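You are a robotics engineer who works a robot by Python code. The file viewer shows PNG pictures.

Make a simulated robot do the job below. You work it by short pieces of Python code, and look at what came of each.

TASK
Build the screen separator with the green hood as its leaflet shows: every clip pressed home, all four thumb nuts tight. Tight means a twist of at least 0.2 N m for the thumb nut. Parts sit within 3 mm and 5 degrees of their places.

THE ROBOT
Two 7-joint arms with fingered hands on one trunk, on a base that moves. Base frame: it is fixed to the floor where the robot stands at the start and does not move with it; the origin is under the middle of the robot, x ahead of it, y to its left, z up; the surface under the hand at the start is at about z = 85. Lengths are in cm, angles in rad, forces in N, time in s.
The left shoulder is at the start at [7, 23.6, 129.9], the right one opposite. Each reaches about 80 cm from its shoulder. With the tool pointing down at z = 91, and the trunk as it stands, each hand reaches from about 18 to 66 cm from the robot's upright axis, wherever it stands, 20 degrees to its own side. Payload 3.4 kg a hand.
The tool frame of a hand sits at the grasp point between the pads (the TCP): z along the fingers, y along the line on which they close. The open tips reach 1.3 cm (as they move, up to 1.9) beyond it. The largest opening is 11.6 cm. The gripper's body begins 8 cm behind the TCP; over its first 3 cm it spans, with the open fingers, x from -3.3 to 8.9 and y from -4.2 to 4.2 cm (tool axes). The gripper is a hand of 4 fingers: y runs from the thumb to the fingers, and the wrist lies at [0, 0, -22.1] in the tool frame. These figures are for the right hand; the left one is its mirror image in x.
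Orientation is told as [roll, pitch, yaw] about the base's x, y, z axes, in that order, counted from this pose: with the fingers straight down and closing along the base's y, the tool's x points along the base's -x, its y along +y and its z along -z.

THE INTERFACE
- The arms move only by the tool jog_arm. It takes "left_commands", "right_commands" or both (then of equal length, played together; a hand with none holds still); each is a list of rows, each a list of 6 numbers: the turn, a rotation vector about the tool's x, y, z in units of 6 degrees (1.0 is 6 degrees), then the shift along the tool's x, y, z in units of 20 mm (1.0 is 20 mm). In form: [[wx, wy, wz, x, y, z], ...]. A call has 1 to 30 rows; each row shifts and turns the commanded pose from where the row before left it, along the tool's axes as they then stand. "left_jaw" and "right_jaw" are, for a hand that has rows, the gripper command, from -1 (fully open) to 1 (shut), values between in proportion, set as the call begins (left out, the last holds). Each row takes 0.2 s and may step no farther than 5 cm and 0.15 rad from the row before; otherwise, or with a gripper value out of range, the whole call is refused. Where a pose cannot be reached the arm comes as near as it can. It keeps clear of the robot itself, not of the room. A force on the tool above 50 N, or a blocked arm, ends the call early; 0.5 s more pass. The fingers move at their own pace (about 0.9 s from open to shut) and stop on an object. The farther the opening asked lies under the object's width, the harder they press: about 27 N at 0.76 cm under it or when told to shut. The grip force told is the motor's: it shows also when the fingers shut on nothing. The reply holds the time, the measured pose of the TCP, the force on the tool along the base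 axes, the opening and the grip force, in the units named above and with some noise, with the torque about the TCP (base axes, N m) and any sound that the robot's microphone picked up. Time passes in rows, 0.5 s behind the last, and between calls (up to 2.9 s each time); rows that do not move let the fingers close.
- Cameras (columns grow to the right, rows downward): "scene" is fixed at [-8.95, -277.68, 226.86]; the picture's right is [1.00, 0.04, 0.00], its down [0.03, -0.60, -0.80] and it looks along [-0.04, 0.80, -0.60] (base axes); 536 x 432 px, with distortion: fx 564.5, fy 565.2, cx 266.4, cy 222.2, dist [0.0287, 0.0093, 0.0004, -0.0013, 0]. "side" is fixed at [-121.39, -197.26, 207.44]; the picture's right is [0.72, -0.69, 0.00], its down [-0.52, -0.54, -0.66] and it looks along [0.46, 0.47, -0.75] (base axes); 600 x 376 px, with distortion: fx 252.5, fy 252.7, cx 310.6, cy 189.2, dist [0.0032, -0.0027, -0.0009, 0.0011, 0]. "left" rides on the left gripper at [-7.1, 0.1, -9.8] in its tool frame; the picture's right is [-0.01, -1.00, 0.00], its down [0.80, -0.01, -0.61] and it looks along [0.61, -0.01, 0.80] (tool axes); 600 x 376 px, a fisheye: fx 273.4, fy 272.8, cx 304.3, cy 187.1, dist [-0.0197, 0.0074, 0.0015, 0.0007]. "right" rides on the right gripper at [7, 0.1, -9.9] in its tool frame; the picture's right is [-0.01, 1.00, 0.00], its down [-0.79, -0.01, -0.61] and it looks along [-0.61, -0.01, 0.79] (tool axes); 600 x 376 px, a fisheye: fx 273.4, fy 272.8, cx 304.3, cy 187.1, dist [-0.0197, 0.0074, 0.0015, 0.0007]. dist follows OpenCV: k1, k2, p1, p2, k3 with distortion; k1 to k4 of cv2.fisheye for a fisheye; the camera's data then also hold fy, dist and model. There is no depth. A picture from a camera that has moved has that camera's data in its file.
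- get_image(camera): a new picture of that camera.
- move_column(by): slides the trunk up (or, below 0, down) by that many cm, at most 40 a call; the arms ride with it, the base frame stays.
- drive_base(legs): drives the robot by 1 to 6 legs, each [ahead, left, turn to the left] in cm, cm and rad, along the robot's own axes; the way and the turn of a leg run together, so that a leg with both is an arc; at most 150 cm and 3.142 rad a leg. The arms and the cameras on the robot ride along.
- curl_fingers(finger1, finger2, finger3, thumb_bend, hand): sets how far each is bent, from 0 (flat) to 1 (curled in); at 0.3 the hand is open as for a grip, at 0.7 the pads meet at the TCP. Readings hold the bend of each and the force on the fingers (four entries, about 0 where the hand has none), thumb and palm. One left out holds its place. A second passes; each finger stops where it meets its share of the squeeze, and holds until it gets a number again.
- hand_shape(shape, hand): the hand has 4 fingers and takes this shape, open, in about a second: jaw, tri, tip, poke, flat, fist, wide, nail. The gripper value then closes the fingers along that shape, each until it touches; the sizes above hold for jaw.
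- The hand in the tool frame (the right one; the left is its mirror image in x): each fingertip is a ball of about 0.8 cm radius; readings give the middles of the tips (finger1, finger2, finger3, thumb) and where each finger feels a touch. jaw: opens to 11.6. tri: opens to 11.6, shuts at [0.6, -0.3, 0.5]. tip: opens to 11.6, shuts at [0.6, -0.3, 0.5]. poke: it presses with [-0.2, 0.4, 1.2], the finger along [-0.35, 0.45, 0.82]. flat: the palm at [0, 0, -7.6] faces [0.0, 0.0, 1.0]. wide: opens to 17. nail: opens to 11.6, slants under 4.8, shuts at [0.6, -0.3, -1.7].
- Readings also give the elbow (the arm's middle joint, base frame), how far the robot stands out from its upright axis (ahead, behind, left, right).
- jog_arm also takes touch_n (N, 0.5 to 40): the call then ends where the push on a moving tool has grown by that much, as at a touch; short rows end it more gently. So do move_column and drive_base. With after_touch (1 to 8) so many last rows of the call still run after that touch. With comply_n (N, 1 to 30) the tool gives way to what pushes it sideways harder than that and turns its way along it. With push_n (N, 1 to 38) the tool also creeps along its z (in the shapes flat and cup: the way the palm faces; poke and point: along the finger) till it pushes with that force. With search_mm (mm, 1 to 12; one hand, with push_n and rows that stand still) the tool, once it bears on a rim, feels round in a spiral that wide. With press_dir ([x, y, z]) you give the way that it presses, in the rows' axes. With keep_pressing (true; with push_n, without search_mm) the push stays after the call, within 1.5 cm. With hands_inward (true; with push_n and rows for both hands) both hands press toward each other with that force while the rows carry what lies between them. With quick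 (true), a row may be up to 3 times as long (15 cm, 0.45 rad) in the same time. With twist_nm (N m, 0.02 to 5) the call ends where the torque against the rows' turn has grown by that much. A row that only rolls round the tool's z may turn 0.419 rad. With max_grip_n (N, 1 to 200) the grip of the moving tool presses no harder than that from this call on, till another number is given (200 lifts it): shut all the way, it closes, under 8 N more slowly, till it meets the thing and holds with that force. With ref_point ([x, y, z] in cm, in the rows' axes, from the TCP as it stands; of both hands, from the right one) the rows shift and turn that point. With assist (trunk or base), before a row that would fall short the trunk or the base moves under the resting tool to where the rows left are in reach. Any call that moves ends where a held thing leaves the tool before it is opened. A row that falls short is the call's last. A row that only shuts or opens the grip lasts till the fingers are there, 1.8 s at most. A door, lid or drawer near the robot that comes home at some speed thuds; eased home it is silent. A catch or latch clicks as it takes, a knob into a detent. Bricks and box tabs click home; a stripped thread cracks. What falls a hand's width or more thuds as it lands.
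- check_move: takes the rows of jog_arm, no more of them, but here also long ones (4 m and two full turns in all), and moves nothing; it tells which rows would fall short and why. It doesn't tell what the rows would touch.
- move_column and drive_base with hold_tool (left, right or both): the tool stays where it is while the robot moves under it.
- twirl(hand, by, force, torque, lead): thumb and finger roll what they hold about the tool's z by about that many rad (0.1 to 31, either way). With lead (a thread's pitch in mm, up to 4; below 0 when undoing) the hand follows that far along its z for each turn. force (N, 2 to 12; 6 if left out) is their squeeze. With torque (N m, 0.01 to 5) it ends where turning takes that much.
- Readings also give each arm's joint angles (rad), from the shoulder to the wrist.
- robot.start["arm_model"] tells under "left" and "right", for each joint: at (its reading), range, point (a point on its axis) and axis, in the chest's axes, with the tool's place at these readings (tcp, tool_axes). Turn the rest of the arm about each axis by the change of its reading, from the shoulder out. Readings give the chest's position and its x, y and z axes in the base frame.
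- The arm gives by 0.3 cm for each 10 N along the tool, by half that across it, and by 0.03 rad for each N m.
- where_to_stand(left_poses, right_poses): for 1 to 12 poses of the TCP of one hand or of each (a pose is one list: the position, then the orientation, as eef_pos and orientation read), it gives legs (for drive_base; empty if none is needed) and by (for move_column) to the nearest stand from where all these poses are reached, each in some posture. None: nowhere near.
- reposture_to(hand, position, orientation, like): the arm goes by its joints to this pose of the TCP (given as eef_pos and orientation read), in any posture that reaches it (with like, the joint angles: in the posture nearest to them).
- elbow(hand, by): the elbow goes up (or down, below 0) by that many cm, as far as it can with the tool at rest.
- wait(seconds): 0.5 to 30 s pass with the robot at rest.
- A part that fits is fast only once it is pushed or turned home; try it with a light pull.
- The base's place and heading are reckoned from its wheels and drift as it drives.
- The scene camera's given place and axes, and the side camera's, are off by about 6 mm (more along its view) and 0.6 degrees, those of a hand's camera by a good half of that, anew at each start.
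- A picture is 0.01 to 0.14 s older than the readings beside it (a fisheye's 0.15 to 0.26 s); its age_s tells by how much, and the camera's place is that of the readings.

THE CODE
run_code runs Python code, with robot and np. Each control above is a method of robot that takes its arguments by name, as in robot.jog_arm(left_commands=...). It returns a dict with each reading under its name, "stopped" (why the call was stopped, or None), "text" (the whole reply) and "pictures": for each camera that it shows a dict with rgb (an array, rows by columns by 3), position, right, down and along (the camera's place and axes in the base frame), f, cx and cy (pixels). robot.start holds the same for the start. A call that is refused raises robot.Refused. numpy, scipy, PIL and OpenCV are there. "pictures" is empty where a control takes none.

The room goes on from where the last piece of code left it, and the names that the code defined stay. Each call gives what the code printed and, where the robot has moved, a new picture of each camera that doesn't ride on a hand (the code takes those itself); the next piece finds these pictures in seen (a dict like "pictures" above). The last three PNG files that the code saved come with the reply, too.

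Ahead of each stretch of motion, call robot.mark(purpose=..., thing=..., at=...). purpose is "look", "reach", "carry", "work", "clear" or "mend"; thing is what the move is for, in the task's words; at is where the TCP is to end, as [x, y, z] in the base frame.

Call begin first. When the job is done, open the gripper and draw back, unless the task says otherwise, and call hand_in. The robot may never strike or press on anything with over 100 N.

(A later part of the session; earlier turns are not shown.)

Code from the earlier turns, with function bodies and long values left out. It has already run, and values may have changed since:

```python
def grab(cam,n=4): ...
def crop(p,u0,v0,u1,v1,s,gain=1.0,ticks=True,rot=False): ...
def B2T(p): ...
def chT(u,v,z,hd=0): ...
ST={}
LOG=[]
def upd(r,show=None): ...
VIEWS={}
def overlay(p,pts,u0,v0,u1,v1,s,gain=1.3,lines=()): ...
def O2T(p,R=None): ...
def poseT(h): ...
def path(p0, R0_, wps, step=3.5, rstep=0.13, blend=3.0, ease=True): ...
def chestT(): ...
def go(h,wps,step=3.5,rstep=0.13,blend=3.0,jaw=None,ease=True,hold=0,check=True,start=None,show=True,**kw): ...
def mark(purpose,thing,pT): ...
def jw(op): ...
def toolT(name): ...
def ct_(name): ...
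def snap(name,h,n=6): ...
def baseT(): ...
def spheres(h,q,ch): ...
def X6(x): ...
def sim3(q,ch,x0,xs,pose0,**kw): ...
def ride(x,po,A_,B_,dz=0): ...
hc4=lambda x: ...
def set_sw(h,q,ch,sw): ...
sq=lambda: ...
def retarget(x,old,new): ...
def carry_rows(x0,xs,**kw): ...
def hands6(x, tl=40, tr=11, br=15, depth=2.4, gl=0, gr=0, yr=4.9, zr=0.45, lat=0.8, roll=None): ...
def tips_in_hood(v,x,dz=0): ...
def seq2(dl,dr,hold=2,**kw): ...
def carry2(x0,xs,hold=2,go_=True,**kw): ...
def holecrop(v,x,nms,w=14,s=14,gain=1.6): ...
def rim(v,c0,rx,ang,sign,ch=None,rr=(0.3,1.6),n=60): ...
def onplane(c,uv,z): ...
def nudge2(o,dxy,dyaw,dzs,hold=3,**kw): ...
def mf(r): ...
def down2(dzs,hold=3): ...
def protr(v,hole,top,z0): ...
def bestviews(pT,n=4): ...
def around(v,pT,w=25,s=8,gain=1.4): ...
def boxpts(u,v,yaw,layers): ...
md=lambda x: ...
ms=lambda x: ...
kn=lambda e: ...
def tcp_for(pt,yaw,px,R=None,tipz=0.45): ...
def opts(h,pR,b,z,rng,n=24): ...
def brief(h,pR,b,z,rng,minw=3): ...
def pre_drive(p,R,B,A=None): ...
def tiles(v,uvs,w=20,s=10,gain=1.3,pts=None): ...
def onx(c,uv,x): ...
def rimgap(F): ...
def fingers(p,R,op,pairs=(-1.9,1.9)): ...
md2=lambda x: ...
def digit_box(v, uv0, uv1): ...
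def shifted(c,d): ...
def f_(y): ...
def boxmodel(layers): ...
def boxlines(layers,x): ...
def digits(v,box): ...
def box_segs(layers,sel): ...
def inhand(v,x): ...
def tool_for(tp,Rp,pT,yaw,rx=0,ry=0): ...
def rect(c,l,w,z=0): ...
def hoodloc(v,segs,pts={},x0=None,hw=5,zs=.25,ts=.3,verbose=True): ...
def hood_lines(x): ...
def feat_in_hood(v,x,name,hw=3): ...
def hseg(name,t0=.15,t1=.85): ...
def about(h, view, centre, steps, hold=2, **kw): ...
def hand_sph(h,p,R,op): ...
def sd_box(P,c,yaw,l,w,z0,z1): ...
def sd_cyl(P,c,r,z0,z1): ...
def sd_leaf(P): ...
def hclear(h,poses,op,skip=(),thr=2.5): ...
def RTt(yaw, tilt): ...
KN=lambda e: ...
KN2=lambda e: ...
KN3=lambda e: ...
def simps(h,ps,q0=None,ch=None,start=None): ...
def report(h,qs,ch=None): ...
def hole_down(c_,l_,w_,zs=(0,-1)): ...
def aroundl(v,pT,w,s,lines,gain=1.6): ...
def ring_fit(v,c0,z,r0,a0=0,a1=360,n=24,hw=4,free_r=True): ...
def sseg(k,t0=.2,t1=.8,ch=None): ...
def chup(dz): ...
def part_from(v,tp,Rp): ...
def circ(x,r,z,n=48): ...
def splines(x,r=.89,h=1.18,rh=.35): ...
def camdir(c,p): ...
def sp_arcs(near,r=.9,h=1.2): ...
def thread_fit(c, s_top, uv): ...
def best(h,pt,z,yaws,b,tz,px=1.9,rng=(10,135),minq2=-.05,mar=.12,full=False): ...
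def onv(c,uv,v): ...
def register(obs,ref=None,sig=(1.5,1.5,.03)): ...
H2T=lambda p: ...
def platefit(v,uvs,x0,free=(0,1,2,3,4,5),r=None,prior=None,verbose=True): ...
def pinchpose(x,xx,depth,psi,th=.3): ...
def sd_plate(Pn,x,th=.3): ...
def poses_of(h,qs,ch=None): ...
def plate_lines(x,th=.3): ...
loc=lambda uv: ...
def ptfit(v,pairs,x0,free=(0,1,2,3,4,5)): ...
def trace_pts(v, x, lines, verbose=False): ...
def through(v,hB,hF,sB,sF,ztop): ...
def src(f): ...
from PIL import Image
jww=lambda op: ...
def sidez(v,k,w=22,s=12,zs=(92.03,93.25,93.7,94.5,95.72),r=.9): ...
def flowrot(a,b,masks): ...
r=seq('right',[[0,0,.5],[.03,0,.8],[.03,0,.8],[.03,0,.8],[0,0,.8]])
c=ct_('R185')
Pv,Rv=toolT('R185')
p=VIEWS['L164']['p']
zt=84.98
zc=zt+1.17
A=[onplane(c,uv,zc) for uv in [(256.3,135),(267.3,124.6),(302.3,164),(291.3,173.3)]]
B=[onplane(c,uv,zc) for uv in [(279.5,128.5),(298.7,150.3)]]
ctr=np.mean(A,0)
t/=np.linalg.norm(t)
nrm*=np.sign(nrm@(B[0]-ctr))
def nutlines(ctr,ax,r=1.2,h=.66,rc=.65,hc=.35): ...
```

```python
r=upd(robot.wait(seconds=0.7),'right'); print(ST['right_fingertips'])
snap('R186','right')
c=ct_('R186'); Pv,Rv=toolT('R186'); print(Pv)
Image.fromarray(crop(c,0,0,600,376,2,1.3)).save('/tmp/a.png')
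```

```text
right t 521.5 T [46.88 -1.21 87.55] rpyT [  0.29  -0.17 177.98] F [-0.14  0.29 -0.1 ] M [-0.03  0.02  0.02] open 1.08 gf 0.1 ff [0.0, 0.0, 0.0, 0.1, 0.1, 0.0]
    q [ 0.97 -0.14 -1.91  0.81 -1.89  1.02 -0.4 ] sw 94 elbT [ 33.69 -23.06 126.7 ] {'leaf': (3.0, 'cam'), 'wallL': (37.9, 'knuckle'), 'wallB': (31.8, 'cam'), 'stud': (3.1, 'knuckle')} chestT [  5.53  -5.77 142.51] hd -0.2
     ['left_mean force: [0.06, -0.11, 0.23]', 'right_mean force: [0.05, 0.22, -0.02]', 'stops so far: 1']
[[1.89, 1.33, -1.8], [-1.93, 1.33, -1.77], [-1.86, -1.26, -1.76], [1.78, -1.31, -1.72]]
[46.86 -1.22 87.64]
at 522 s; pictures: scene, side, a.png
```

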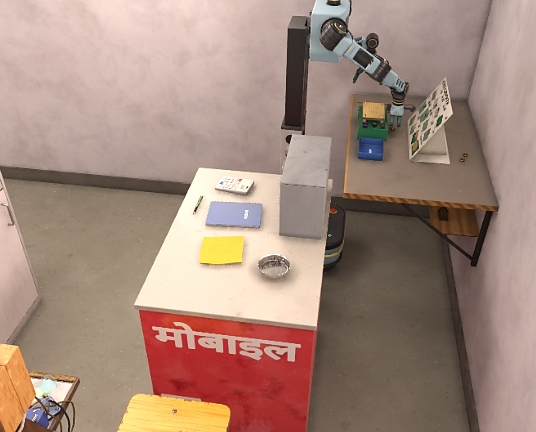

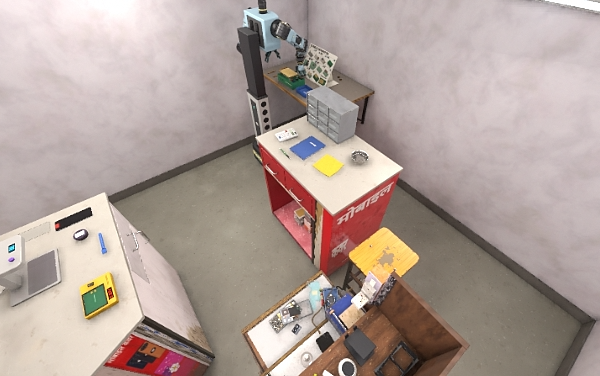

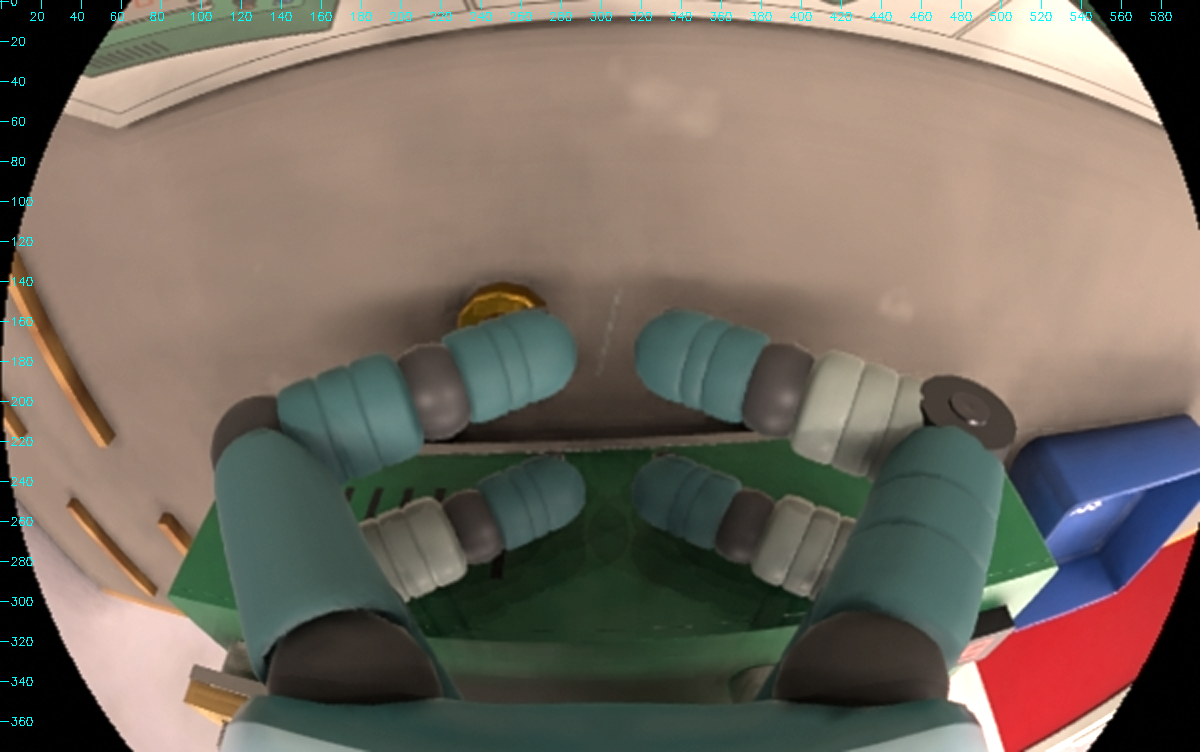

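```python
Image.fromarray(crop(c,218,130,282,180,16,2.0)).save('/tmp/a.png')
for z in (85.65,86.0):
    print(z,[onplane(c,uv,z).round(2) for uv in [(228.5,162),(250,146),(272,153)]])
snap('L187','left')
Image.fromarray(crop(VIEWS['L187']['p'],0,0,600,376,2,1.2)).save('/tmp/b.png')
```

```text
85.65 [array([47.2 ,  2.54, 85.65]), array([48.04,  1.28, 85.65]), array([47.58,  0.25, 85.65])]
86.0 [array([47.41,  2.42, 86.  ]), array([48.23,  1.2 , 86.  ]), array([47.78,  0.19, 86.  ])]
at 522 s; pictures: a.png, b.png
```

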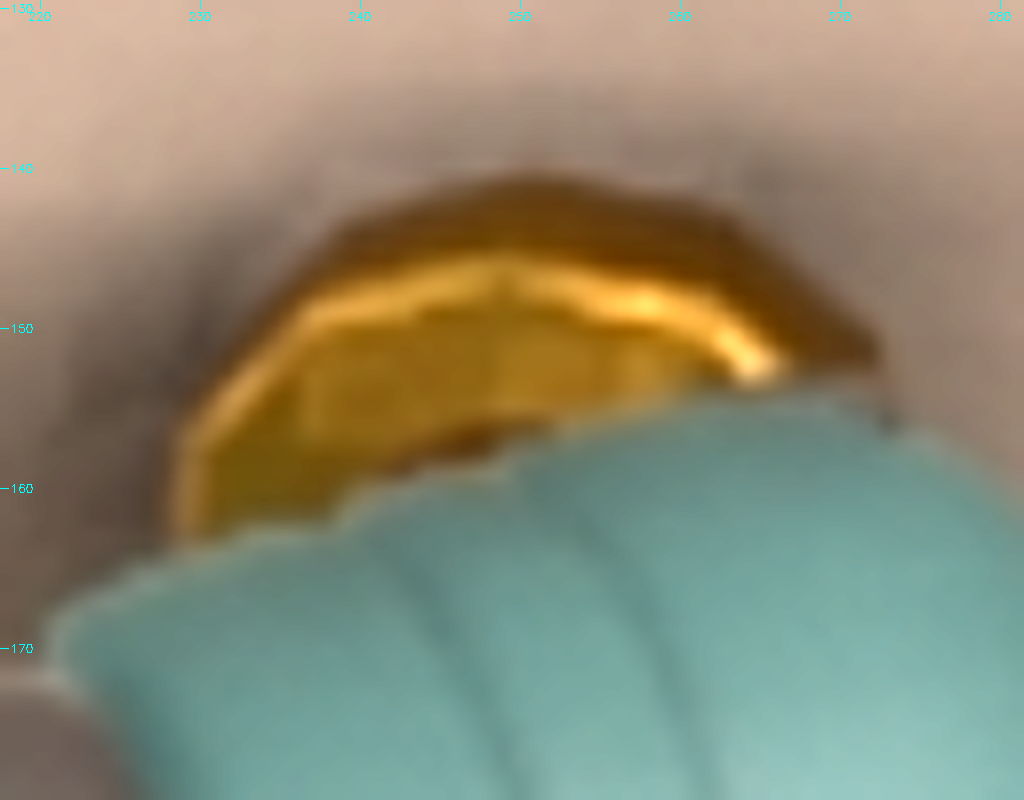

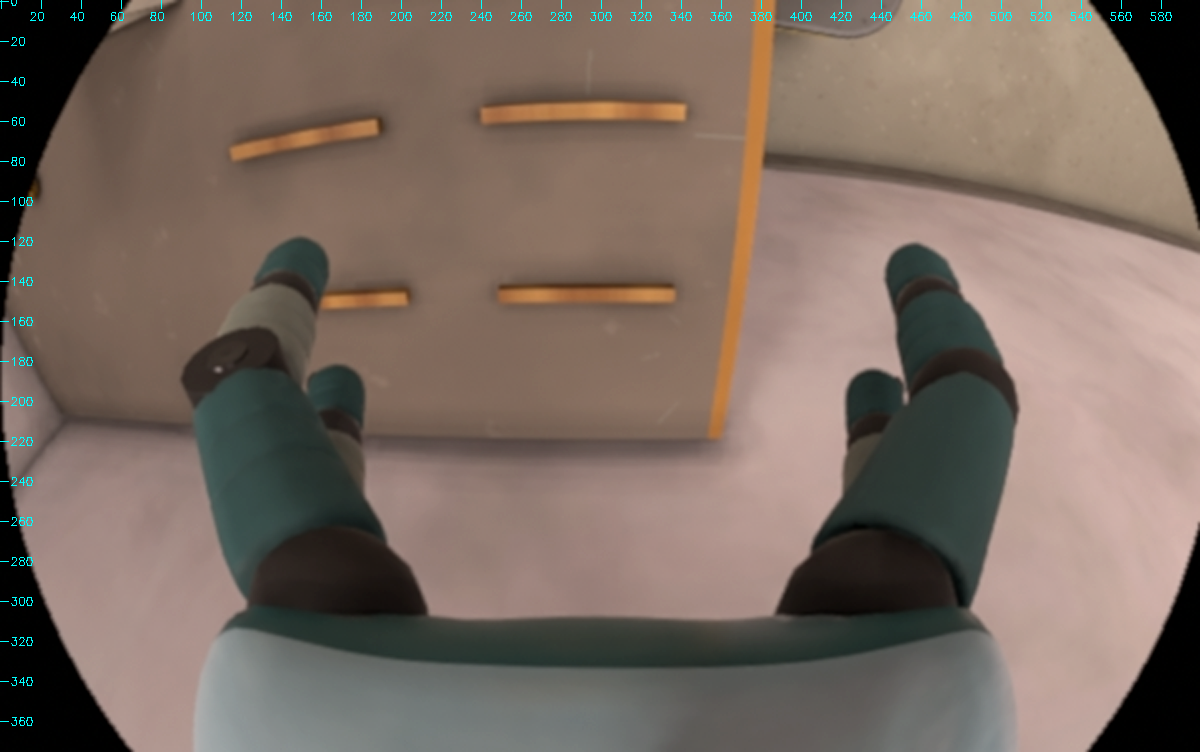

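```python
nA=np.array([46.95,1.33,85.9])
def pinch_pose(pt,yaw,tilt,px,tz):
    R=RTt(yaw,tilt); return np.array(pt,float)-R@[px,0,tz],R
b=baseT(); print(b)
for tz_ in (138,134,130,126):
    ch=chT(b[0],b[1],tz_,np.radians(b[2]))
    q0=simps('right',[poseT('right')]*4,ch=chestT())[-1]
    # carry the joint state to the new trunk height
    P,R=poseT('right'); q0=simps('right',[(P+[0,0,d],R) for d in np.linspace(0,chestT()[2]-tz_,6)])[-1]
    w=[pinch_pose(nA+[0,0,4],178,5,-1.9,.45),pinch_pose(nA,178,5,-1.9,.45),pinch_pose(nA+[0,0,1.5],178,5,-1.9,.45),pinch_pose([47.3,-38,87.5],178,5,-1.9,.45),pinch_pose([46,-43,87.],178,40,-1.9,.45),pinch_pose([46,-43,86.3],178,82,-1.9,.45)]
    ps=path(P,R,w); qs=simps('right',ps,q0=q0,ch=ch); print(tz_,len(ps)); report('right',qs,ch)
    e=B2T(np.array([s[0] for s in spheres('right',qs[-1],ch)])); rr=np.array([s[1] for s in spheres('right',qs[-1],ch)]); print('  low',[(s[2],e[i].round(1).tolist(),rr[i]) for i,s in enumerate(spheres('right',qs[-1],ch)) if e[i,2]-rr[i]<86 and s[2]!='tip'][:6], 'min v',(e[:,1]-rr).min())
sc=seen['scene']
for uv,z in [((325,180),88),((200,168),88),((288,136),112),((332,138),112),((344,193),85.1),((498,207),85.1)]: print(uv,O2T(onplane(sc,uv,z)))
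```

```text
(np.float64(5.644613035939809), np.float64(-5.74150015349346), np.float64(-0.15018371491359175))
138 26
right [-0.46, 0.36, -0.03, 1.28, -2.84, -0.61, -1.48] sw 119 {'wallL': (35.6, 'knuckle'), 'leaf': (2.6, 'cam')} margin 0.02 j5 minq2 -0.13 minq4 0.96
  low [('hand', [32.9, -42.5, 90.2], np.float64(4.325)), ('hand', [35.9, -42.6, 89.8], np.float64(4.5)), ('knuckle', [41.7, -37.9, 87.1], np.float64(1.3)), ('knuckle', [41.4, -47.7, 87.1], np.float64(1.3))] min v -48.97897649962535
134 26
right [-0.58, 0.36, 0.04, 1.51, -2.84, -0.48, -1.48] sw 121 {'wallL': (35.6, 'knuckle'), 'leaf': (2.6, 'cam')} margin 0.02 j5 minq2 -0.07 minq4 1.13
  low [('hand', [32.9, -42.5, 90.2], np.float64(4.325)), ('hand', [35.9, -42.6, 89.8], np.float64(4.5)), ('knuckle', [41.7, -37.9, 87.1], np.float64(1.3)), ('knuckle', [41.4, -47.7, 87.1], np.float64(1.3))] min v -48.978976802819325
130 26
right [-0.67, 0.36, 0.12, 1.71, -2.84, -0.37, -1.48] sw 122 {'wallL': (35.6, 'knuckle'), 'leaf': (2.6, 'cam')} margin 0.02 j5 minq2 -0.02 minq4 1.25
  low [('hand', [32.9, -42.5, 90.2], np.float64(4.325)), ('hand', [35.9, -42.6, 89.8], np.float64(4.5)), ('knuckle', [41.7, -37.9, 87.1], np.float64(1.3)), ('knuckle', [41.4, -47.7, 87.1], np.float64(1.3))] min v -48.97897705919433
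126 26
right [1.63, 2.51, -2.03, 2.4, -2.81, -0.08, -0.69] sw 86 {'wallL': (35.6, 'knuckle'), 'leaf': (2.6, 'cam')} margin 0.05 j5 minq2 0.01 minq4 1.35
  low [] min v -58.154743712025216
(325, 180) [ 15.48 -58.08  88.  ]
(200, 168) [-43.49 -57.18  88.  ]
(288, 136) [ -1.36 -63.75 112.  ]
(332, 138) [ 17.31 -62.49 112.  ]
(344, 193) [ 24.62 -62.97  85.1 ]
(498, 207) [ 91.01 -63.14  85.1 ]
at 522 s; pictures: none, as the robot has not moved
```

```python
pt,Rt=pinch_pose(nA+[0,0,3.0],178,5,-1.9,.45)
mark('mend','thumb nut',pt+[0,0,-3])
r=upd(robot.move_column(by=-7,hold_tool='right'),'right')
go('right',[(pt+[-.4,0,0],Rt)],step=1.5,jaw=jw(3.5),hold=2); print(ST['right_fingertips'])
snap('R188','right')
c=ct_('R188'); Pv,Rv=toolT('R188'); print(Pv)
Image.fromarray(crop(c,0,0,600,376,2,1.3)).save('/tmp/a.png')
Image.fromarray(around('R188',nA,35,13,1.6)).save('/tmp/b.png')
```

```text
right t 522.2 T [46.98 -1.27 87.7 ] rpyT [  0.29  -0.17 177.98] F [-0.2  -0.02  0.4 ] M [ 0.01 -0.02  0.02] open 1.08 gf 0.1 ff [0.0, 0.0, 0.0, 0.0, 0.1, 0.1]
    q [ 0.97 -0.14 -1.91  0.81 -1.89  1.02 -0.4 ] sw 93 elbT [ 33.52 -23.11 126.8 ] {'leaf': (3.0, 'cam'), 'wallL': (37.9, 'knuckle'), 'wallB': (31.8, 'cam'), 'stud': (3.2, 'knuckle')} chestT [  5.53  -5.77 142.51] hd -0.2
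    STOPPED: the held thing left the tool; the commanded pose is now the measured one
     ['stops so far: 1']
right t 523.5 T [48.36  1.14 89.54] rpyT [  0.06   4.87 177.93] F [-0.57  0.54  0.  ] M [-0.02  0.02 -0.01] open 3.51 gf 0.1 ff [0.1, 0.1, 0.1, 0.0, 0.1, 0.1]
    q [ 1.   -0.2  -1.93  0.81 -1.96  1.01 -0.3 ] sw 93 elbT [ 33.83 -21.71 127.83] {'leaf': (4.0, 'cam'), 'wallL': (35.4, 'knuckle'), 'wallB': (31.4, 'cam'), 'stud': (4.5, 'knuckle')} chestT [  5.53  -5.76 142.51] hd -0.2
     ['left_mean force: [0.16, 0.04, 0.1]', 'right_mean force: [0.14, 0.22, 0.44]', "right joints allow a turn about the tool's z of: [3.491, -2.618]", 'stops so far: 1']
[[1.89, 2.45, -1.72], [-1.97, 2.49, -1.64], [-1.89, -2.48, -1.7], [1.8, -2.5, -1.71]]
[48.36  1.25 89.49]
at 524 s; pictures: scene, side, a.png, b.png
```

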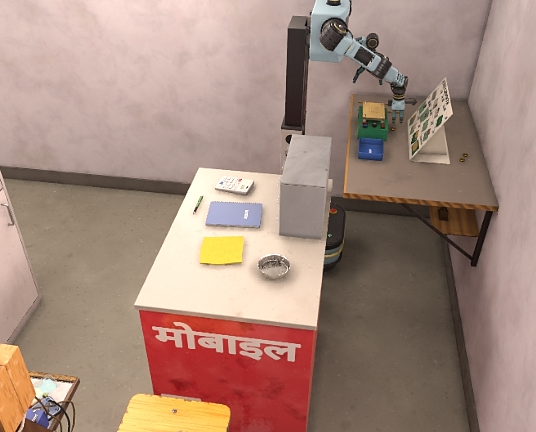

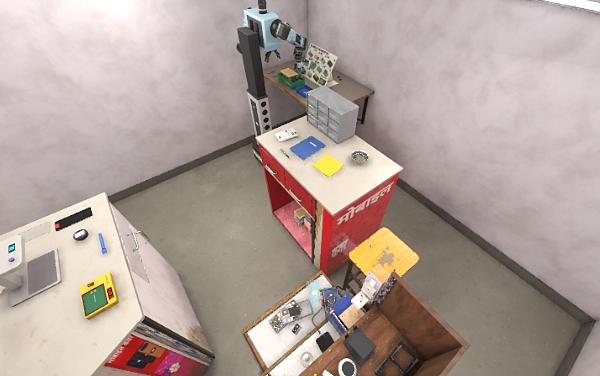

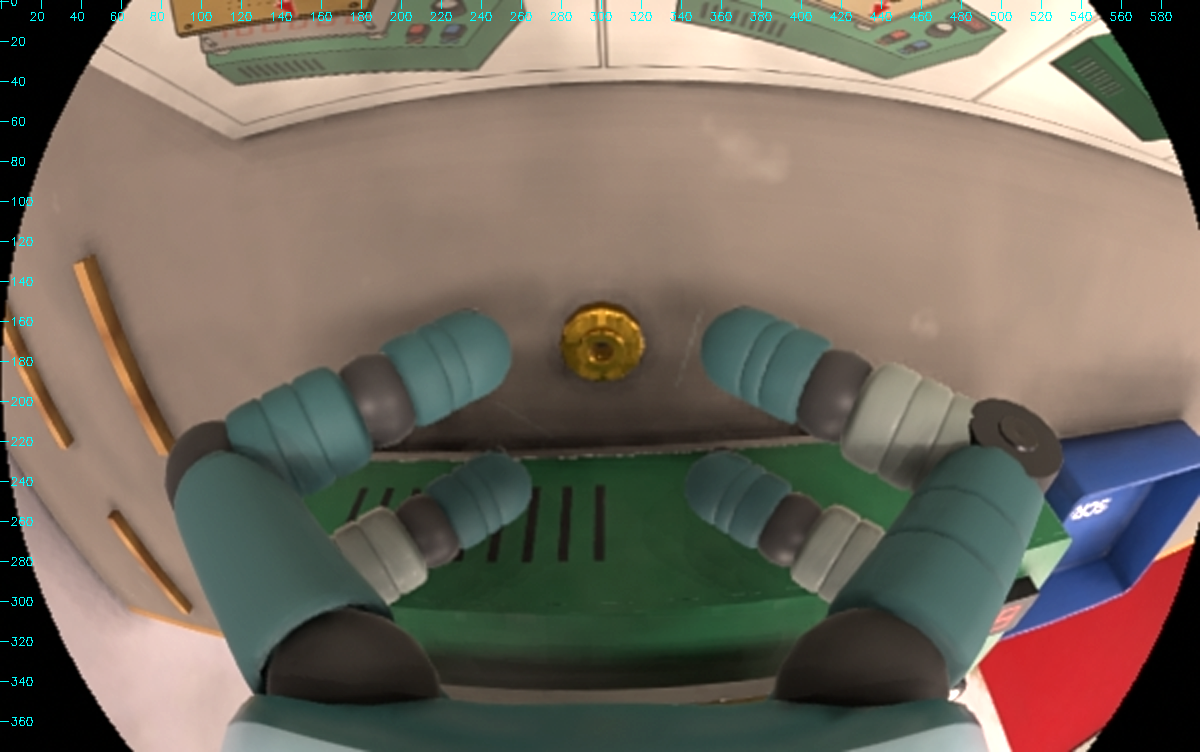

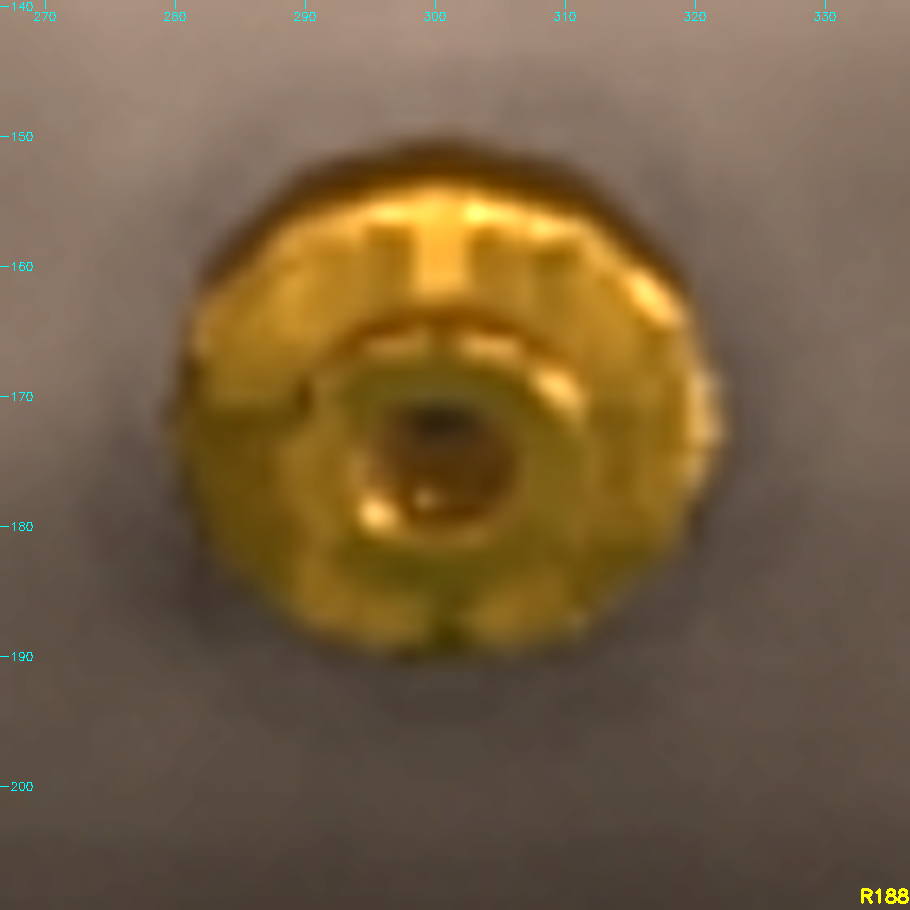

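```python
r=upd(robot.move_column(by=-7,hold_tool='right'),'right')
r=upd(robot.hand_shape(shape='flat',hand='right'),'right'); print(ST['right_fingertips'],ST['right_bend'],ST['right_shape'])
snap('R189','right')
Image.fromarray(crop(VIEWS['R189']['p'],0,0,600,376,2,1.3)).save('/tmp/a.png')
```

```text
right t 525.2 T [48.36  1.12 89.56] rpyT [  0.06   4.98 177.93] F [ 0.11 -0.89  0.4 ] M [-0.01 -0.01  0.01] open 3.47 gf 0.1 ff [0.0, 0.1, 0.0, 0.1, 0.0, 0.0]
    q [ 1.17 -0.07 -1.88  1.14 -1.94  1.15 -0.17] sw 91 elbT [ 36.84 -25.06 124.64] {'leaf': (4.2, 'cam'), 'wallL': (35.4, 'knuckle'), 'wallB': (31.5, 'cam'), 'stud': (4.5, 'knuckle')} chestT [  5.52  -5.74 135.7 ] hd -0.2
     ['stops so far: 1']
right t 526.1 T [48.35  1.12 89.53] rpyT [  0.06   4.87 177.93] F [-0.26  0.47  0.1 ] M [-0.    0.02 -0.01] open 0.01 gf 0.1 ff [0.0, 0.0, 0.0, 0.0, 0.0, 0.0]
    q [ 1.17 -0.07 -1.88  1.14 -1.94  1.15 -0.17] sw 91 elbT [ 36.84 -25.06 124.64] {'leaf': (4.1, 'cam'), 'wallL': (35.4, 'knuckle'), 'wallB': (31.5, 'cam'), 'stud': (4.5, 'knuckle')} chestT [  5.52  -5.75 135.71] hd -0.2
     ['stops so far: 1']
[[1.81, 3.01, 1.51], [-1.86, 1.13, 1.4], [-1.91, -1.26, 1.31], [1.9, 1.98, 0.26]] [0.52, 0.63, 0.63, 0.0] flat
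at 526 s; pictures: scene, side, a.png
```

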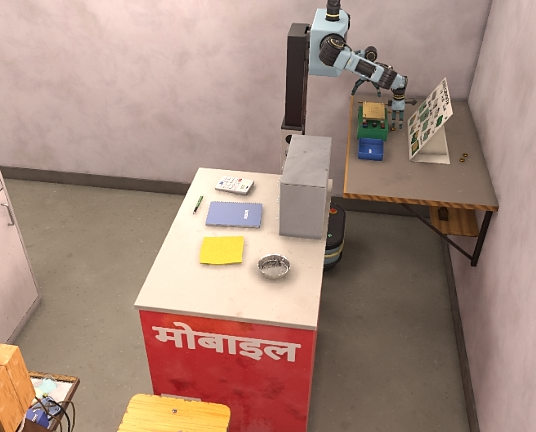

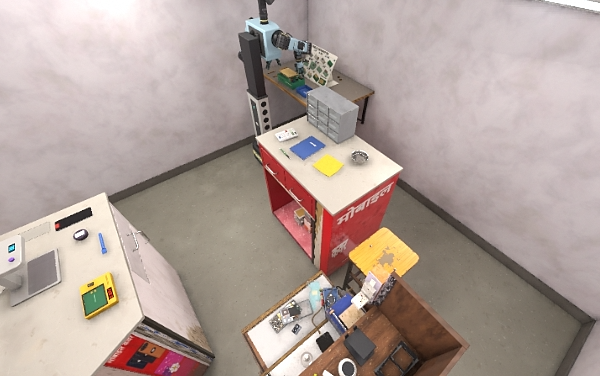

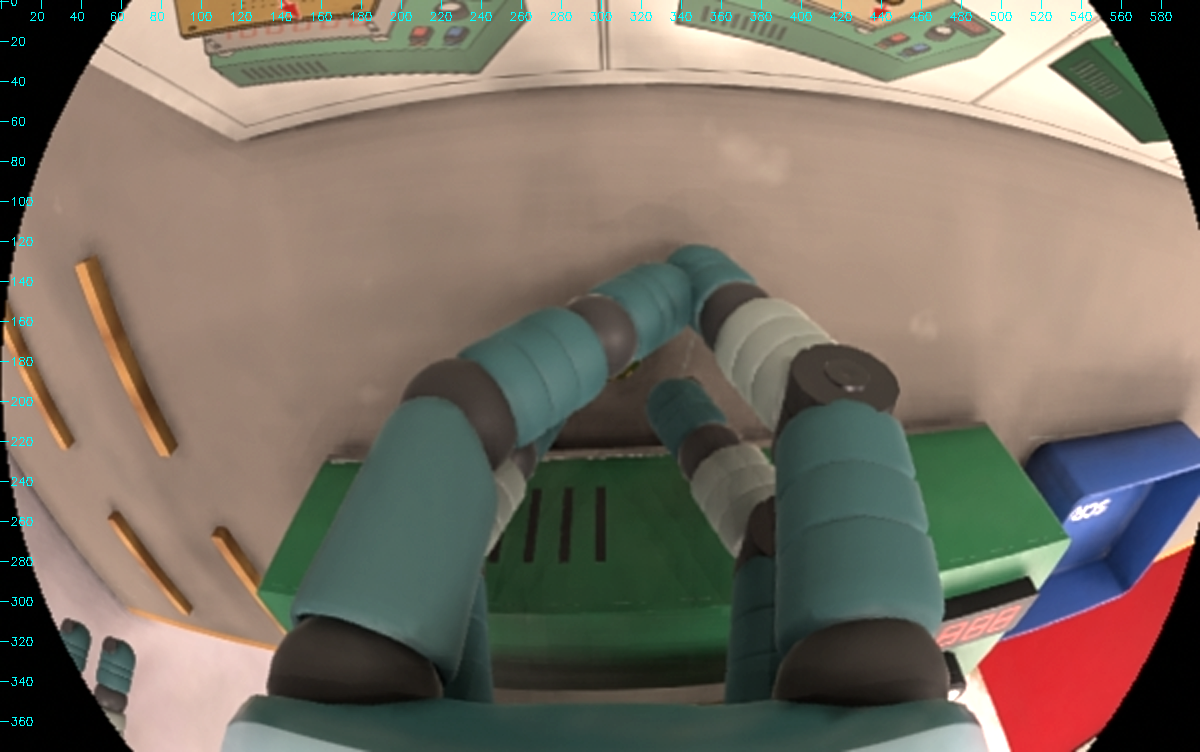

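```python
r=upd(robot.curl_fingers(finger1=0.3,finger2=0.075,finger3=0.075,thumb_bend=0.3,hand='right'),'right'); print(ST['right_fingertips'],ST['right_bend'],ST['right_shape'])
snap('R190','right')
Image.fromarray(crop(VIEWS['R190']['p'],0,0,600,376,2,1.3)).save('/tmp/a.png')
Image.fromarray(crop(VIEWS['R190']['p'],200,140,410,320,5,1.6)).save('/tmp/b.png')
```

```text
right t 527.5 T [48.36  1.12 89.52] rpyT [  0.06   4.87 177.93] F [ 0.42 -0.96 -0.9 ] M [-0.01 -0.   -0.02] open 2.03 gf 0.1 ff [0.1, 0.1, 0.0, 0.1, 0.0, 0.1]
    q [ 1.17 -0.07 -1.88  1.14 -1.94  1.15 -0.17] sw 91 elbT [ 36.84 -25.06 124.64] {'leaf': (4.1, 'cam'), 'wallL': (35.4, 'knuckle'), 'wallB': (31.5, 'cam'), 'stud': (4.5, 'knuckle')} chestT [  5.52  -5.75 135.71] hd -0.2
     ['left_mean force: [0.19, -0.17, 0.07]', 'right_mean force: [0.01, 0.07, 0.01]', 'stops so far: 1']
[[1.91, 4.18, 1.42], [-1.82, 3.0, 1.38], [-1.85, -3.23, 1.43], [1.91, 0.62, 0.73]] [0.45, 0.52, 0.5, 0.26] fingers
at 528 s; pictures: scene, side, a.png, b.png
```

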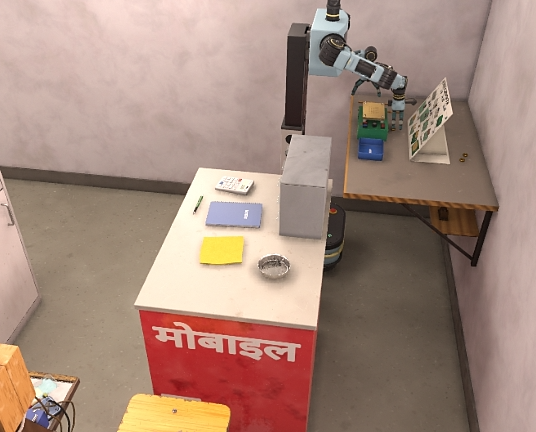

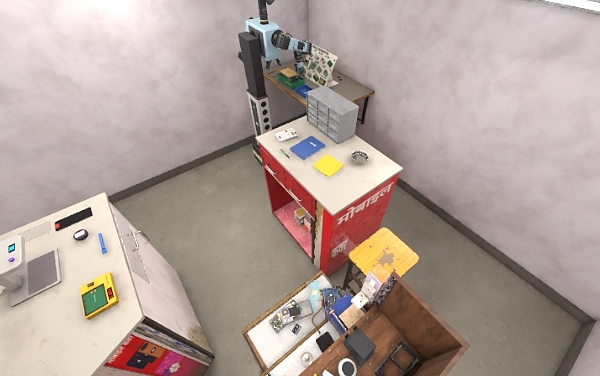

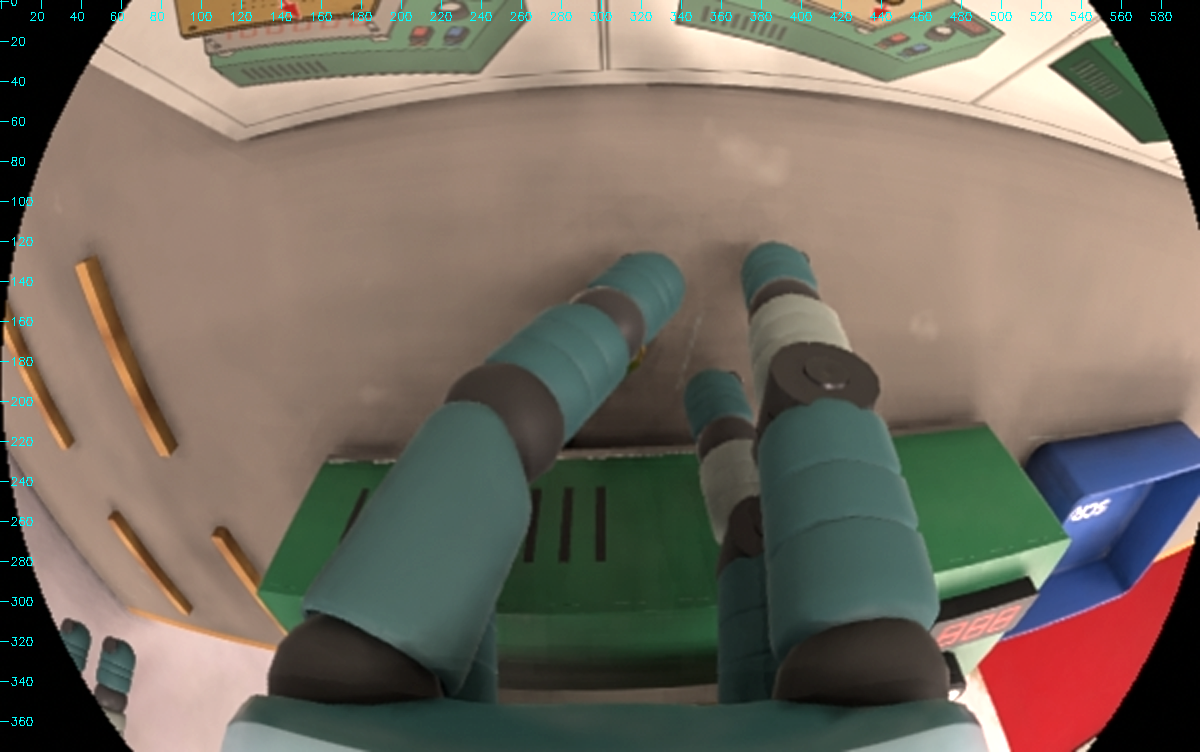

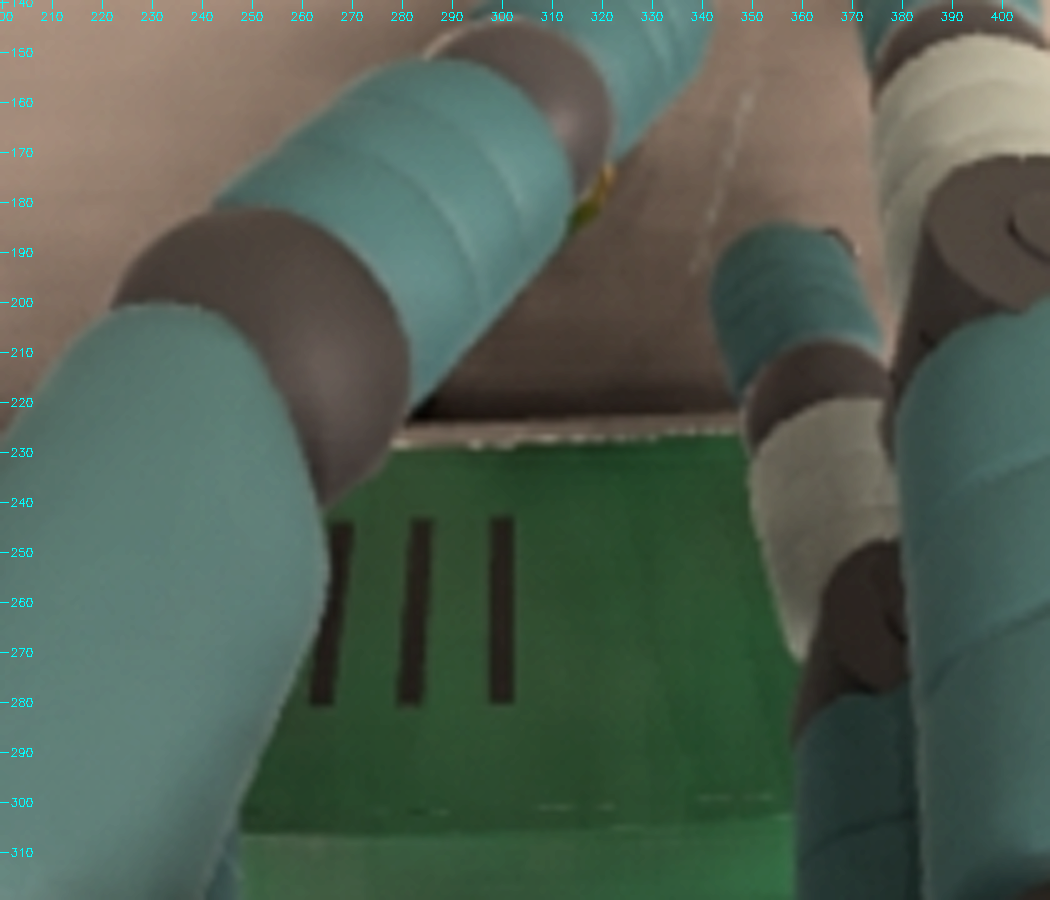

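```python
print(r['text'])
r=upd(robot.wait(seconds=0.6),'right'); print(ST['right_fingertips'],ST['right_bend'],ST['right_shape'])
for l in LOG:
    if l.get('right_shape')=='fingers' or l.get('left_shape')=='fingers': 
        h='right' if l.get('right_shape')=='fingers' else 'left'
        print(l['time'],h,l[h+'_bend'],l[h+'_fingertips'],l[h+'_finger forces'])
```

```text
26]
right_finger forces: [0.1, 0.1, 0.0, 0.1, 0.0, 0.1]
right_fingertips: [[1.91, 4.18, 1.42], [-1.82, 3.0, 1.38], [-1.85, -3.23, 1.43], [1.91, 0.62, 0.73]]
right_joint angles: [1.169, -0.073, -1.88, 1.138, -1.937, 1.15, -0.173]
right_elbow: [33.4, -28.38, 124.64]
trunk travel left (down, up): [-86.3, 7.7]
robot x, y, heading: [4.73, -5.48, -0.122]
stands out: [51.5, 26.3, 34.5, 29.1]
chest position: [4.61, -5.47, 135.71]
chest axes: [[0.9924, -0.1233, -0.0017], [0.1233, 0.9924, -0.001], [0.0018, 0.0008, 1.0]]
stops so far: 1
right t 528.1 T [48.36  1.12 89.52] rpyT [  0.06   4.87 177.93] F [-0.6  -0.07 -0.1 ] M [ 0.   -0.01 -0.02] open 3.98 gf 0.0 ff [0.0, 0.0, 0.1, 0.0, 0.1, 0.1]
    q [ 1.17 -0.07 -1.88  1.14 -1.94  1.15 -0.17] sw 91 elbT [ 36.84 -25.06 124.64] {'leaf': (4.1, 'cam'), 'wallL': (35.4, 'knuckle'), 'wallB': (31.5, 'cam'), 'stud': (4.5, 'knuckle')} chestT [  5.52  -5.75 135.71] hd -0.2
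     ['left_mean force: [0.05, 0.03, 0.18]', 'right_mean force: [-0.13, 0.11, -0.05]', 'stops so far: 1']
[[1.97, 4.5, 1.32], [-1.91, 3.77, 1.46], [-1.83, -3.79, 1.42], [1.85, -0.93, 1.24]] [0.43, 0.47, 0.46, 0.28] fingers
157.7 left [0.04, 0.05, 0.12, 0.31] [[-1.89, 8.83, -0.81], [1.94, 8.79, -0.86], [1.86, -8.21, -0.4], [-1.91, -7.96, -0.25]] [7.1, 8.7, 2.5, 0.1, 14.7, 0.1]
159.5 left [0.06, 0.07, 0.15, 0.32] [[-1.98, 8.75, -0.69], [1.91, 8.55, -0.71], [1.92, -8.02, -0.21], [-1.88, -7.75, -0.19]] [5.6, 6.2, 2.6, 0.1, 10.6, 0.0]
160.5 left [0.06, 0.07, 0.15, 0.32] [[-1.98, 8.75, -0.69], [1.91, 8.55, -0.71], [1.92, -8.02, -0.21], [-1.88, -7.75, -0.19]] [5.6, 6.3, 2.7, 0.1, 10.4, 0.0]
161.4 left [0.07, 0.08, 0.16, 0.32] [[-1.98, 8.75, -0.69], [1.91, 8.55, -0.71], [1.91, -7.92, -0.3], [-1.91, -7.65, -0.17]] [5.4, 6.0, 2.0, 0.0, 9.7, 0.0]
162.3 left [0.07, 0.09, 0.16, 0.32] [[-1.93, 8.62, -0.56], [1.9, 8.5, -0.53], [1.9, -7.86, -0.16], [-1.91, -7.65, -0.17]] [4.7, 5.6, 1.9, 0.0, 9.5, 0.0]
184.3 right [0.3, 0.3, 0.03, 0.0] [[1.89, 6.63, 0.59], [-1.96, 6.58, 0.55], [-1.87, -9.01, -0.98], [1.92, -9.14, -1.06]] [0.0, 0.0, 0.0, 0.0, 0.0, 0.0]
186.4 right [0.3, 0.3, 0.0, 0.0] [[1.89, 6.63, 0.59], [-1.96, 6.58, 0.55], [-1.94, -9.27, -1.08], [1.92, -9.14, -1.06]] [0.0, 0.0, 0.0, 0.1, 0.0, 0.0]
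189.1 right [0.3, 0.3, 0.0, 0.0] [[1.89, 6.63, 0.59], [-1.96, 6.58, 0.55], [-1.94, -9.27, -1.08], [1.92, -9.14, -1.06]] [0.0, 0.0, 0.1, 0.1, 0.0, 0.1]
190.5 right [0.38, 0.38, 0.0, 0.0] [[1.87, 5.44, 0.48], [-1.88, 5.49, 0.53], [-1.94, -9.27, -1.08], [1.92, -9.14, -1.06]] [1.2, 0.9, 0.0, 0.0, 0.0, 0.1]
192.3 right [0.39, 0.39, 0.0, 0.0] [[1.89, 5.27, 0.4], [-1.85, 5.31, 0.32], [-1.94, -9.27, -1.08], [1.92, -9.14, -1.06]] [8.0, 7.4, 0.0, 0.1, 0.1, 0.1]
193.3 right [0.4, 0.4, 0.0, 0.0] [[1.82, 5.27, 0.42], [-1.88, 5.25, 0.37], [-1.94, -9.27, -1.08], [1.92, -9.14, -1.06]] [7.2, 6.4, 0.1, 0.0, 0.0, 0.0]
194.5 right [0.4, 0.4, 0.0, 0.0] [[1.82, 5.27, 0.42], [-1.88, 5.25, 0.37], [-1.94, -9.27, -1.08], [1.92, -9.14, -1.06]] [7.2, 6.5, 0.0, 0.0, 0.0, 0.1]
197.3 right [0.4, 0.4, 0.0, 0.0] [[1.82, 5.27, 0.42], [-1.88, 5.25, 0.37], [-1.94, -9.27, -1.08], [1.92, -9.14, -1.06]] [6.9, 6.3, 0.0, 0.0, 0.0, 0.1]
199.8 right [0.49, 0.49, 0.0, 0.0] [[1.87, 3.8, 0.44], [-1.87, 3.8, 0.54], [-1.94, -9.27, -1.08], [1.92, -9.14, -1.06]] [0.1, 0.0, 0.1, 0.0, 0.0, 0.1]
201.6 right [0.42, 0.42, 0.0, 0.0] [[1.88, 4.89, 0.43], [-1.85, 4.8, 0.54], [-1.94, -9.27, -1.08], [1.92, -9.14, -1.06]] [0.0, 0.0, 0.0, 0.0, 0.0, 0.0]
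202.7 right [0.42, 0.42, 0.0, 0.0] [[1.88, 4.89, 0.43], [-1.85, 4.8, 0.54], [-1.94, -9.27, -1.08], [1.92, -9.14, -1.06]] [0.0, 0.0, 0.0, 0.0, 0.0, 0.0]
203.8 right [0.42, 0.42, 0.0, 0.0] [[1.88, 4.89, 0.43], [-1.85, 4.8, 0.54], [-1.94, -9.27, -1.08], [1.92, -9.14, -1.06]] [0.1, 0.0, 0.0, 0.0, 0.0, 0.0]
205.4 right [0.42, 0.42, 0.0, 0.0] [[1.88, 4.89, 0.43], [-1.85, 4.8, 0.54], [-1.94, -9.27, -1.08], [1.92, -9.14, -1.06]] [0.0, 0.1, 0.1, 0.1, 0.0, 0.2]
207.6 right [0.41, 0.41, 0.0, 0.0] [[1.95, 4.89, 0.33], [-1.93, 4.94, 0.53], [-1.94, -9.27, -1.08], [1.92, -9.14, -1.06]] [4.9, 5.2, 0.0, 0.0, 0.0, 0.0]
209.4 right [0.36, 0.36, 0.0, 0.0] [[1.9, 5.71, 0.44], [-1.97, 5.7, 0.3], [-1.94, -9.27, -1.08], [1.92, -9.14, -1.06]] [9.4, 8.8, 0.0, 0.0, 0.0, 0.0]
210.5 right [0.36, 0.36, 0.0, 0.0] [[1.93, 5.76, 0.29], [-1.91, 5.78, 0.28], [-1.94, -9.27, -1.08], [1.92, -9.14, -1.06]] [10.1, 10.0, 0.1, 0.1, 0.0, 0.0]
212.7 right [0.35, 0.36, 0.0, 0.0] [[1.93, 5.76, 0.29], [-1.91, 5.78, 0.28], [-1.94, -9.27, -1.08], [1.92, -9.14, -1.06]] [10.3, 9.7, 0.1, 0.1, 0.0, 0.0]
214.1 right [0.35, 0.36, 0.0, 0.0] [[1.93, 5.76, 0.29], [-1.91, 5.78, 0.28], [-1.94, -9.27, -1.08], [1.92, -9.14, -1.06]] [9.9, 9.7, 0.0, 0.0, 0.0, 0.1]
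216.6 right [0.35, 0.36, 0.0, 0.0] [[1.93, 5.76, 0.29], [-1.91, 5.78, 0.28], [-1.94, -9.27, -1.08], [1.92, -9.14, -1.06]] [9.6, 9.4, 0.0, 0.0, 0.0, 0.0]
220.8 right [0.35, 0.36, 0.0, 0.0] [[1.91, 5.94, 0.34], [-1.91, 5.78, 0.28], [-1.94, -9.27, -1.08], [1.92, -9.14, -1.06]] [10.4, 9.0, 0.0, 0.1, 0.1, 0.0]
225.4 right [0.35, 0.36, 0.0, 0.0] [[1.91, 5.94, 0.34], [-1.91, 5.78, 0.28], [-1.94, -9.27, -1.08], [1.92, -9.14, -1.06]] [10.0, 8.3, 0.0, 0.0, 0.0, 0.0]
226.8 right [0.35, 0.36, 0.0, 0.0] [[1.91, 5.94, 0.34], [-1.91, 5.78, 0.28], [-1.94, -9.27, -1.08], [1.92, -9.14, -1.06]] [9.2, 8.3, 0.1, 0.1, 0.0, 0.0]
228.5 right [0.35, 0.36, 0.0, 0.0] [[1.91, 5.94, 0.34], [-1.91, 5.78, 0.28], [-1.94, -9.27, -1.08], [1.92, -9.14, -1.06]] [9.3, 9.0, 0.0, 0.0, 0.0, 0.0]
230.5 right [0.35, 0.36, 0.0, 0.0] [[1.91, 5.94, 0.34], [-1.91, 5.78, 0.28], [-1.94, -9.27, -1.08], [1.92, -9.14, -1.06]] [8.9, 9.1, 0.0, 0.0, 0.0, 0.1]
231.6 right [0.35, 0.36, 0.0, 0.0] [[1.91, 5.94, 0.34], [-1.91, 5.78, 0.28], [-1.94, -9.27, -1.08], [1.92, -9.14, -1.06]] [8.9, 8.7, 0.0, 0.1, 0.0, 0.0]
232.1 right [0.35, 0.36, 0.0, 0.0] [[1.91, 5.94, 0.34], [-1.91, 5.78, 0.28], [-1.94, -9.27, -1.08], [1.92, -9.14, -1.06]] [8.8, 8.9, 0.1, 0.0, 0.0, 0.0]
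233.2 right [0.35, 0.36, 0.0, 0.0] [[1.91, 5.94, 0.34], [-1.91, 5.78, 0.28], [-1.94, -9.27, -1.08], [1.92, -9.14, -1.06]] [9.4, 8.9, 0.0, 0.0, 0.1, 0.0]
234.3 right [0.35, 0.36, 0.0, 0.0] [[1.91, 5.94, 0.34], [-1.91, 5.78, 0.28], [-1.94, -9.27, -1.08], [1.92, -9.14, -1.06]] [9.7, 9.0, 0.0, 0.0, 0.0, 0.0]
235.9 right [0.35, 0.36, 0.0, 0.0] [[1.91, 5.94, 0.34], [-1.91, 5.78, 0.28], [-1.94, -9.27, -1.08], [1.92, -9.14, -1.06]] [9.3, 8.9, 0.0, 0.0, 0.1, 0.0]
237.8 right [0.41, 0.42, 0.0, 0.0] [[1.89, 5.02, 0.51], [-1.93, 4.94, 0.5], [-1.94, -9.27, -1.08], [1.92, -9.14, -1.06]] [5.0, 4.7, 0.0, 0.1, 0.0, 0.0]
239.4 right [0.42, 0.43, 0.0, 0.0] [[1.95, 4.68, 0.48], [-1.89, 4.7, 0.53], [-1.9, -9.44, -1.24], [1.92, -9.14, -1.06]] [4.4, 3.9, 1.2, 0.1, 0.0, 0.0]
241.2 right [0.42, 0.43, 0.0, 0.12] [[1.95, 4.68, 0.48], [-1.89, 4.7, 0.53], [-1.85, -9.48, -1.47], [1.87, -9.07, -1.08]] [5.0, 4.8, 1.7, 0.0, 1.6, 0.1]
242.6 right [0.48, 0.48, 0.0, 0.1] [[1.88, 3.97, 0.57], [-1.87, 3.91, 0.44], [-1.86, -9.23, -1.12], [1.85, -9.23, -1.09]] [0.0, 0.0, 0.0, 0.1, 0.1, 0.0]
244.2 right [0.48, 0.48, 0.0, 0.1] [[1.88, 3.97, 0.57], [-1.87, 3.91, 0.44], [-1.85, -9.29, -1.18], [1.85, -9.23, -1.09]] [0.0, 0.1, 0.1, 0.0, 0.1, 0.1]
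245.4 right [0.48, 0.48, 0.0, 0.1] [[1.88, 3.97, 0.57], [-1.87, 3.91, 0.44], [-1.85, -9.29, -1.18], [1.85, -9.23, -1.09]] [0.1, 0.0, 0.0, 0.0, 0.0, 0.0]
397.9 left [0.6, 0.72, 0.72, 0.6] [[-1.92, 2.18, 0.53], [1.9, 0.52, 0.03], [1.93, -0.56, 0.0], [-1.86, -2.19, 0.53]] [0.0, 0.0, 0.0, 0.1, 0.2, 0.0]
401.1 left [0.6, 0.72, 0.72, 0.6] [[-1.92, 2.18, 0.53], [1.9, 0.52, 0.03], [1.93, -0.56, 0.0], [-1.86, -2.19, 0.53]] [0.1, 0.1, 0.0, 0.0, 0.0, 0.0]
402.3 left [0.57, 0.72, 0.72, 0.74] [[-1.92, 2.47, 0.83], [1.9, 0.52, 0.03], [1.93, -0.56, 0.0], [-1.88, 0.02, 0.19]] [23.7, 0.0, 0.0, 0.0, 16.1, 0.0]
527.5 right [0.45, 0.52, 0.5, 0.26] [[1.91, 4.18, 1.42], [-1.82, 3.0, 1.38], [-1.85, -3.23, 1.43], [1.91, 0.62, 0.73]] [0.1, 0.1, 0.0, 0.1, 0.0, 0.1]
528.1 right [0.43, 0.47, 0.46, 0.28] [[1.97, 4.5, 1.32], [-1.91, 3.77, 1.46], [-1.83, -3.79, 1.42], [1.85, -0.93, 1.24]] [0.0, 0.0, 0.1, 0.0, 0.1, 0.1]
at 528 s; pictures: scene, side
```

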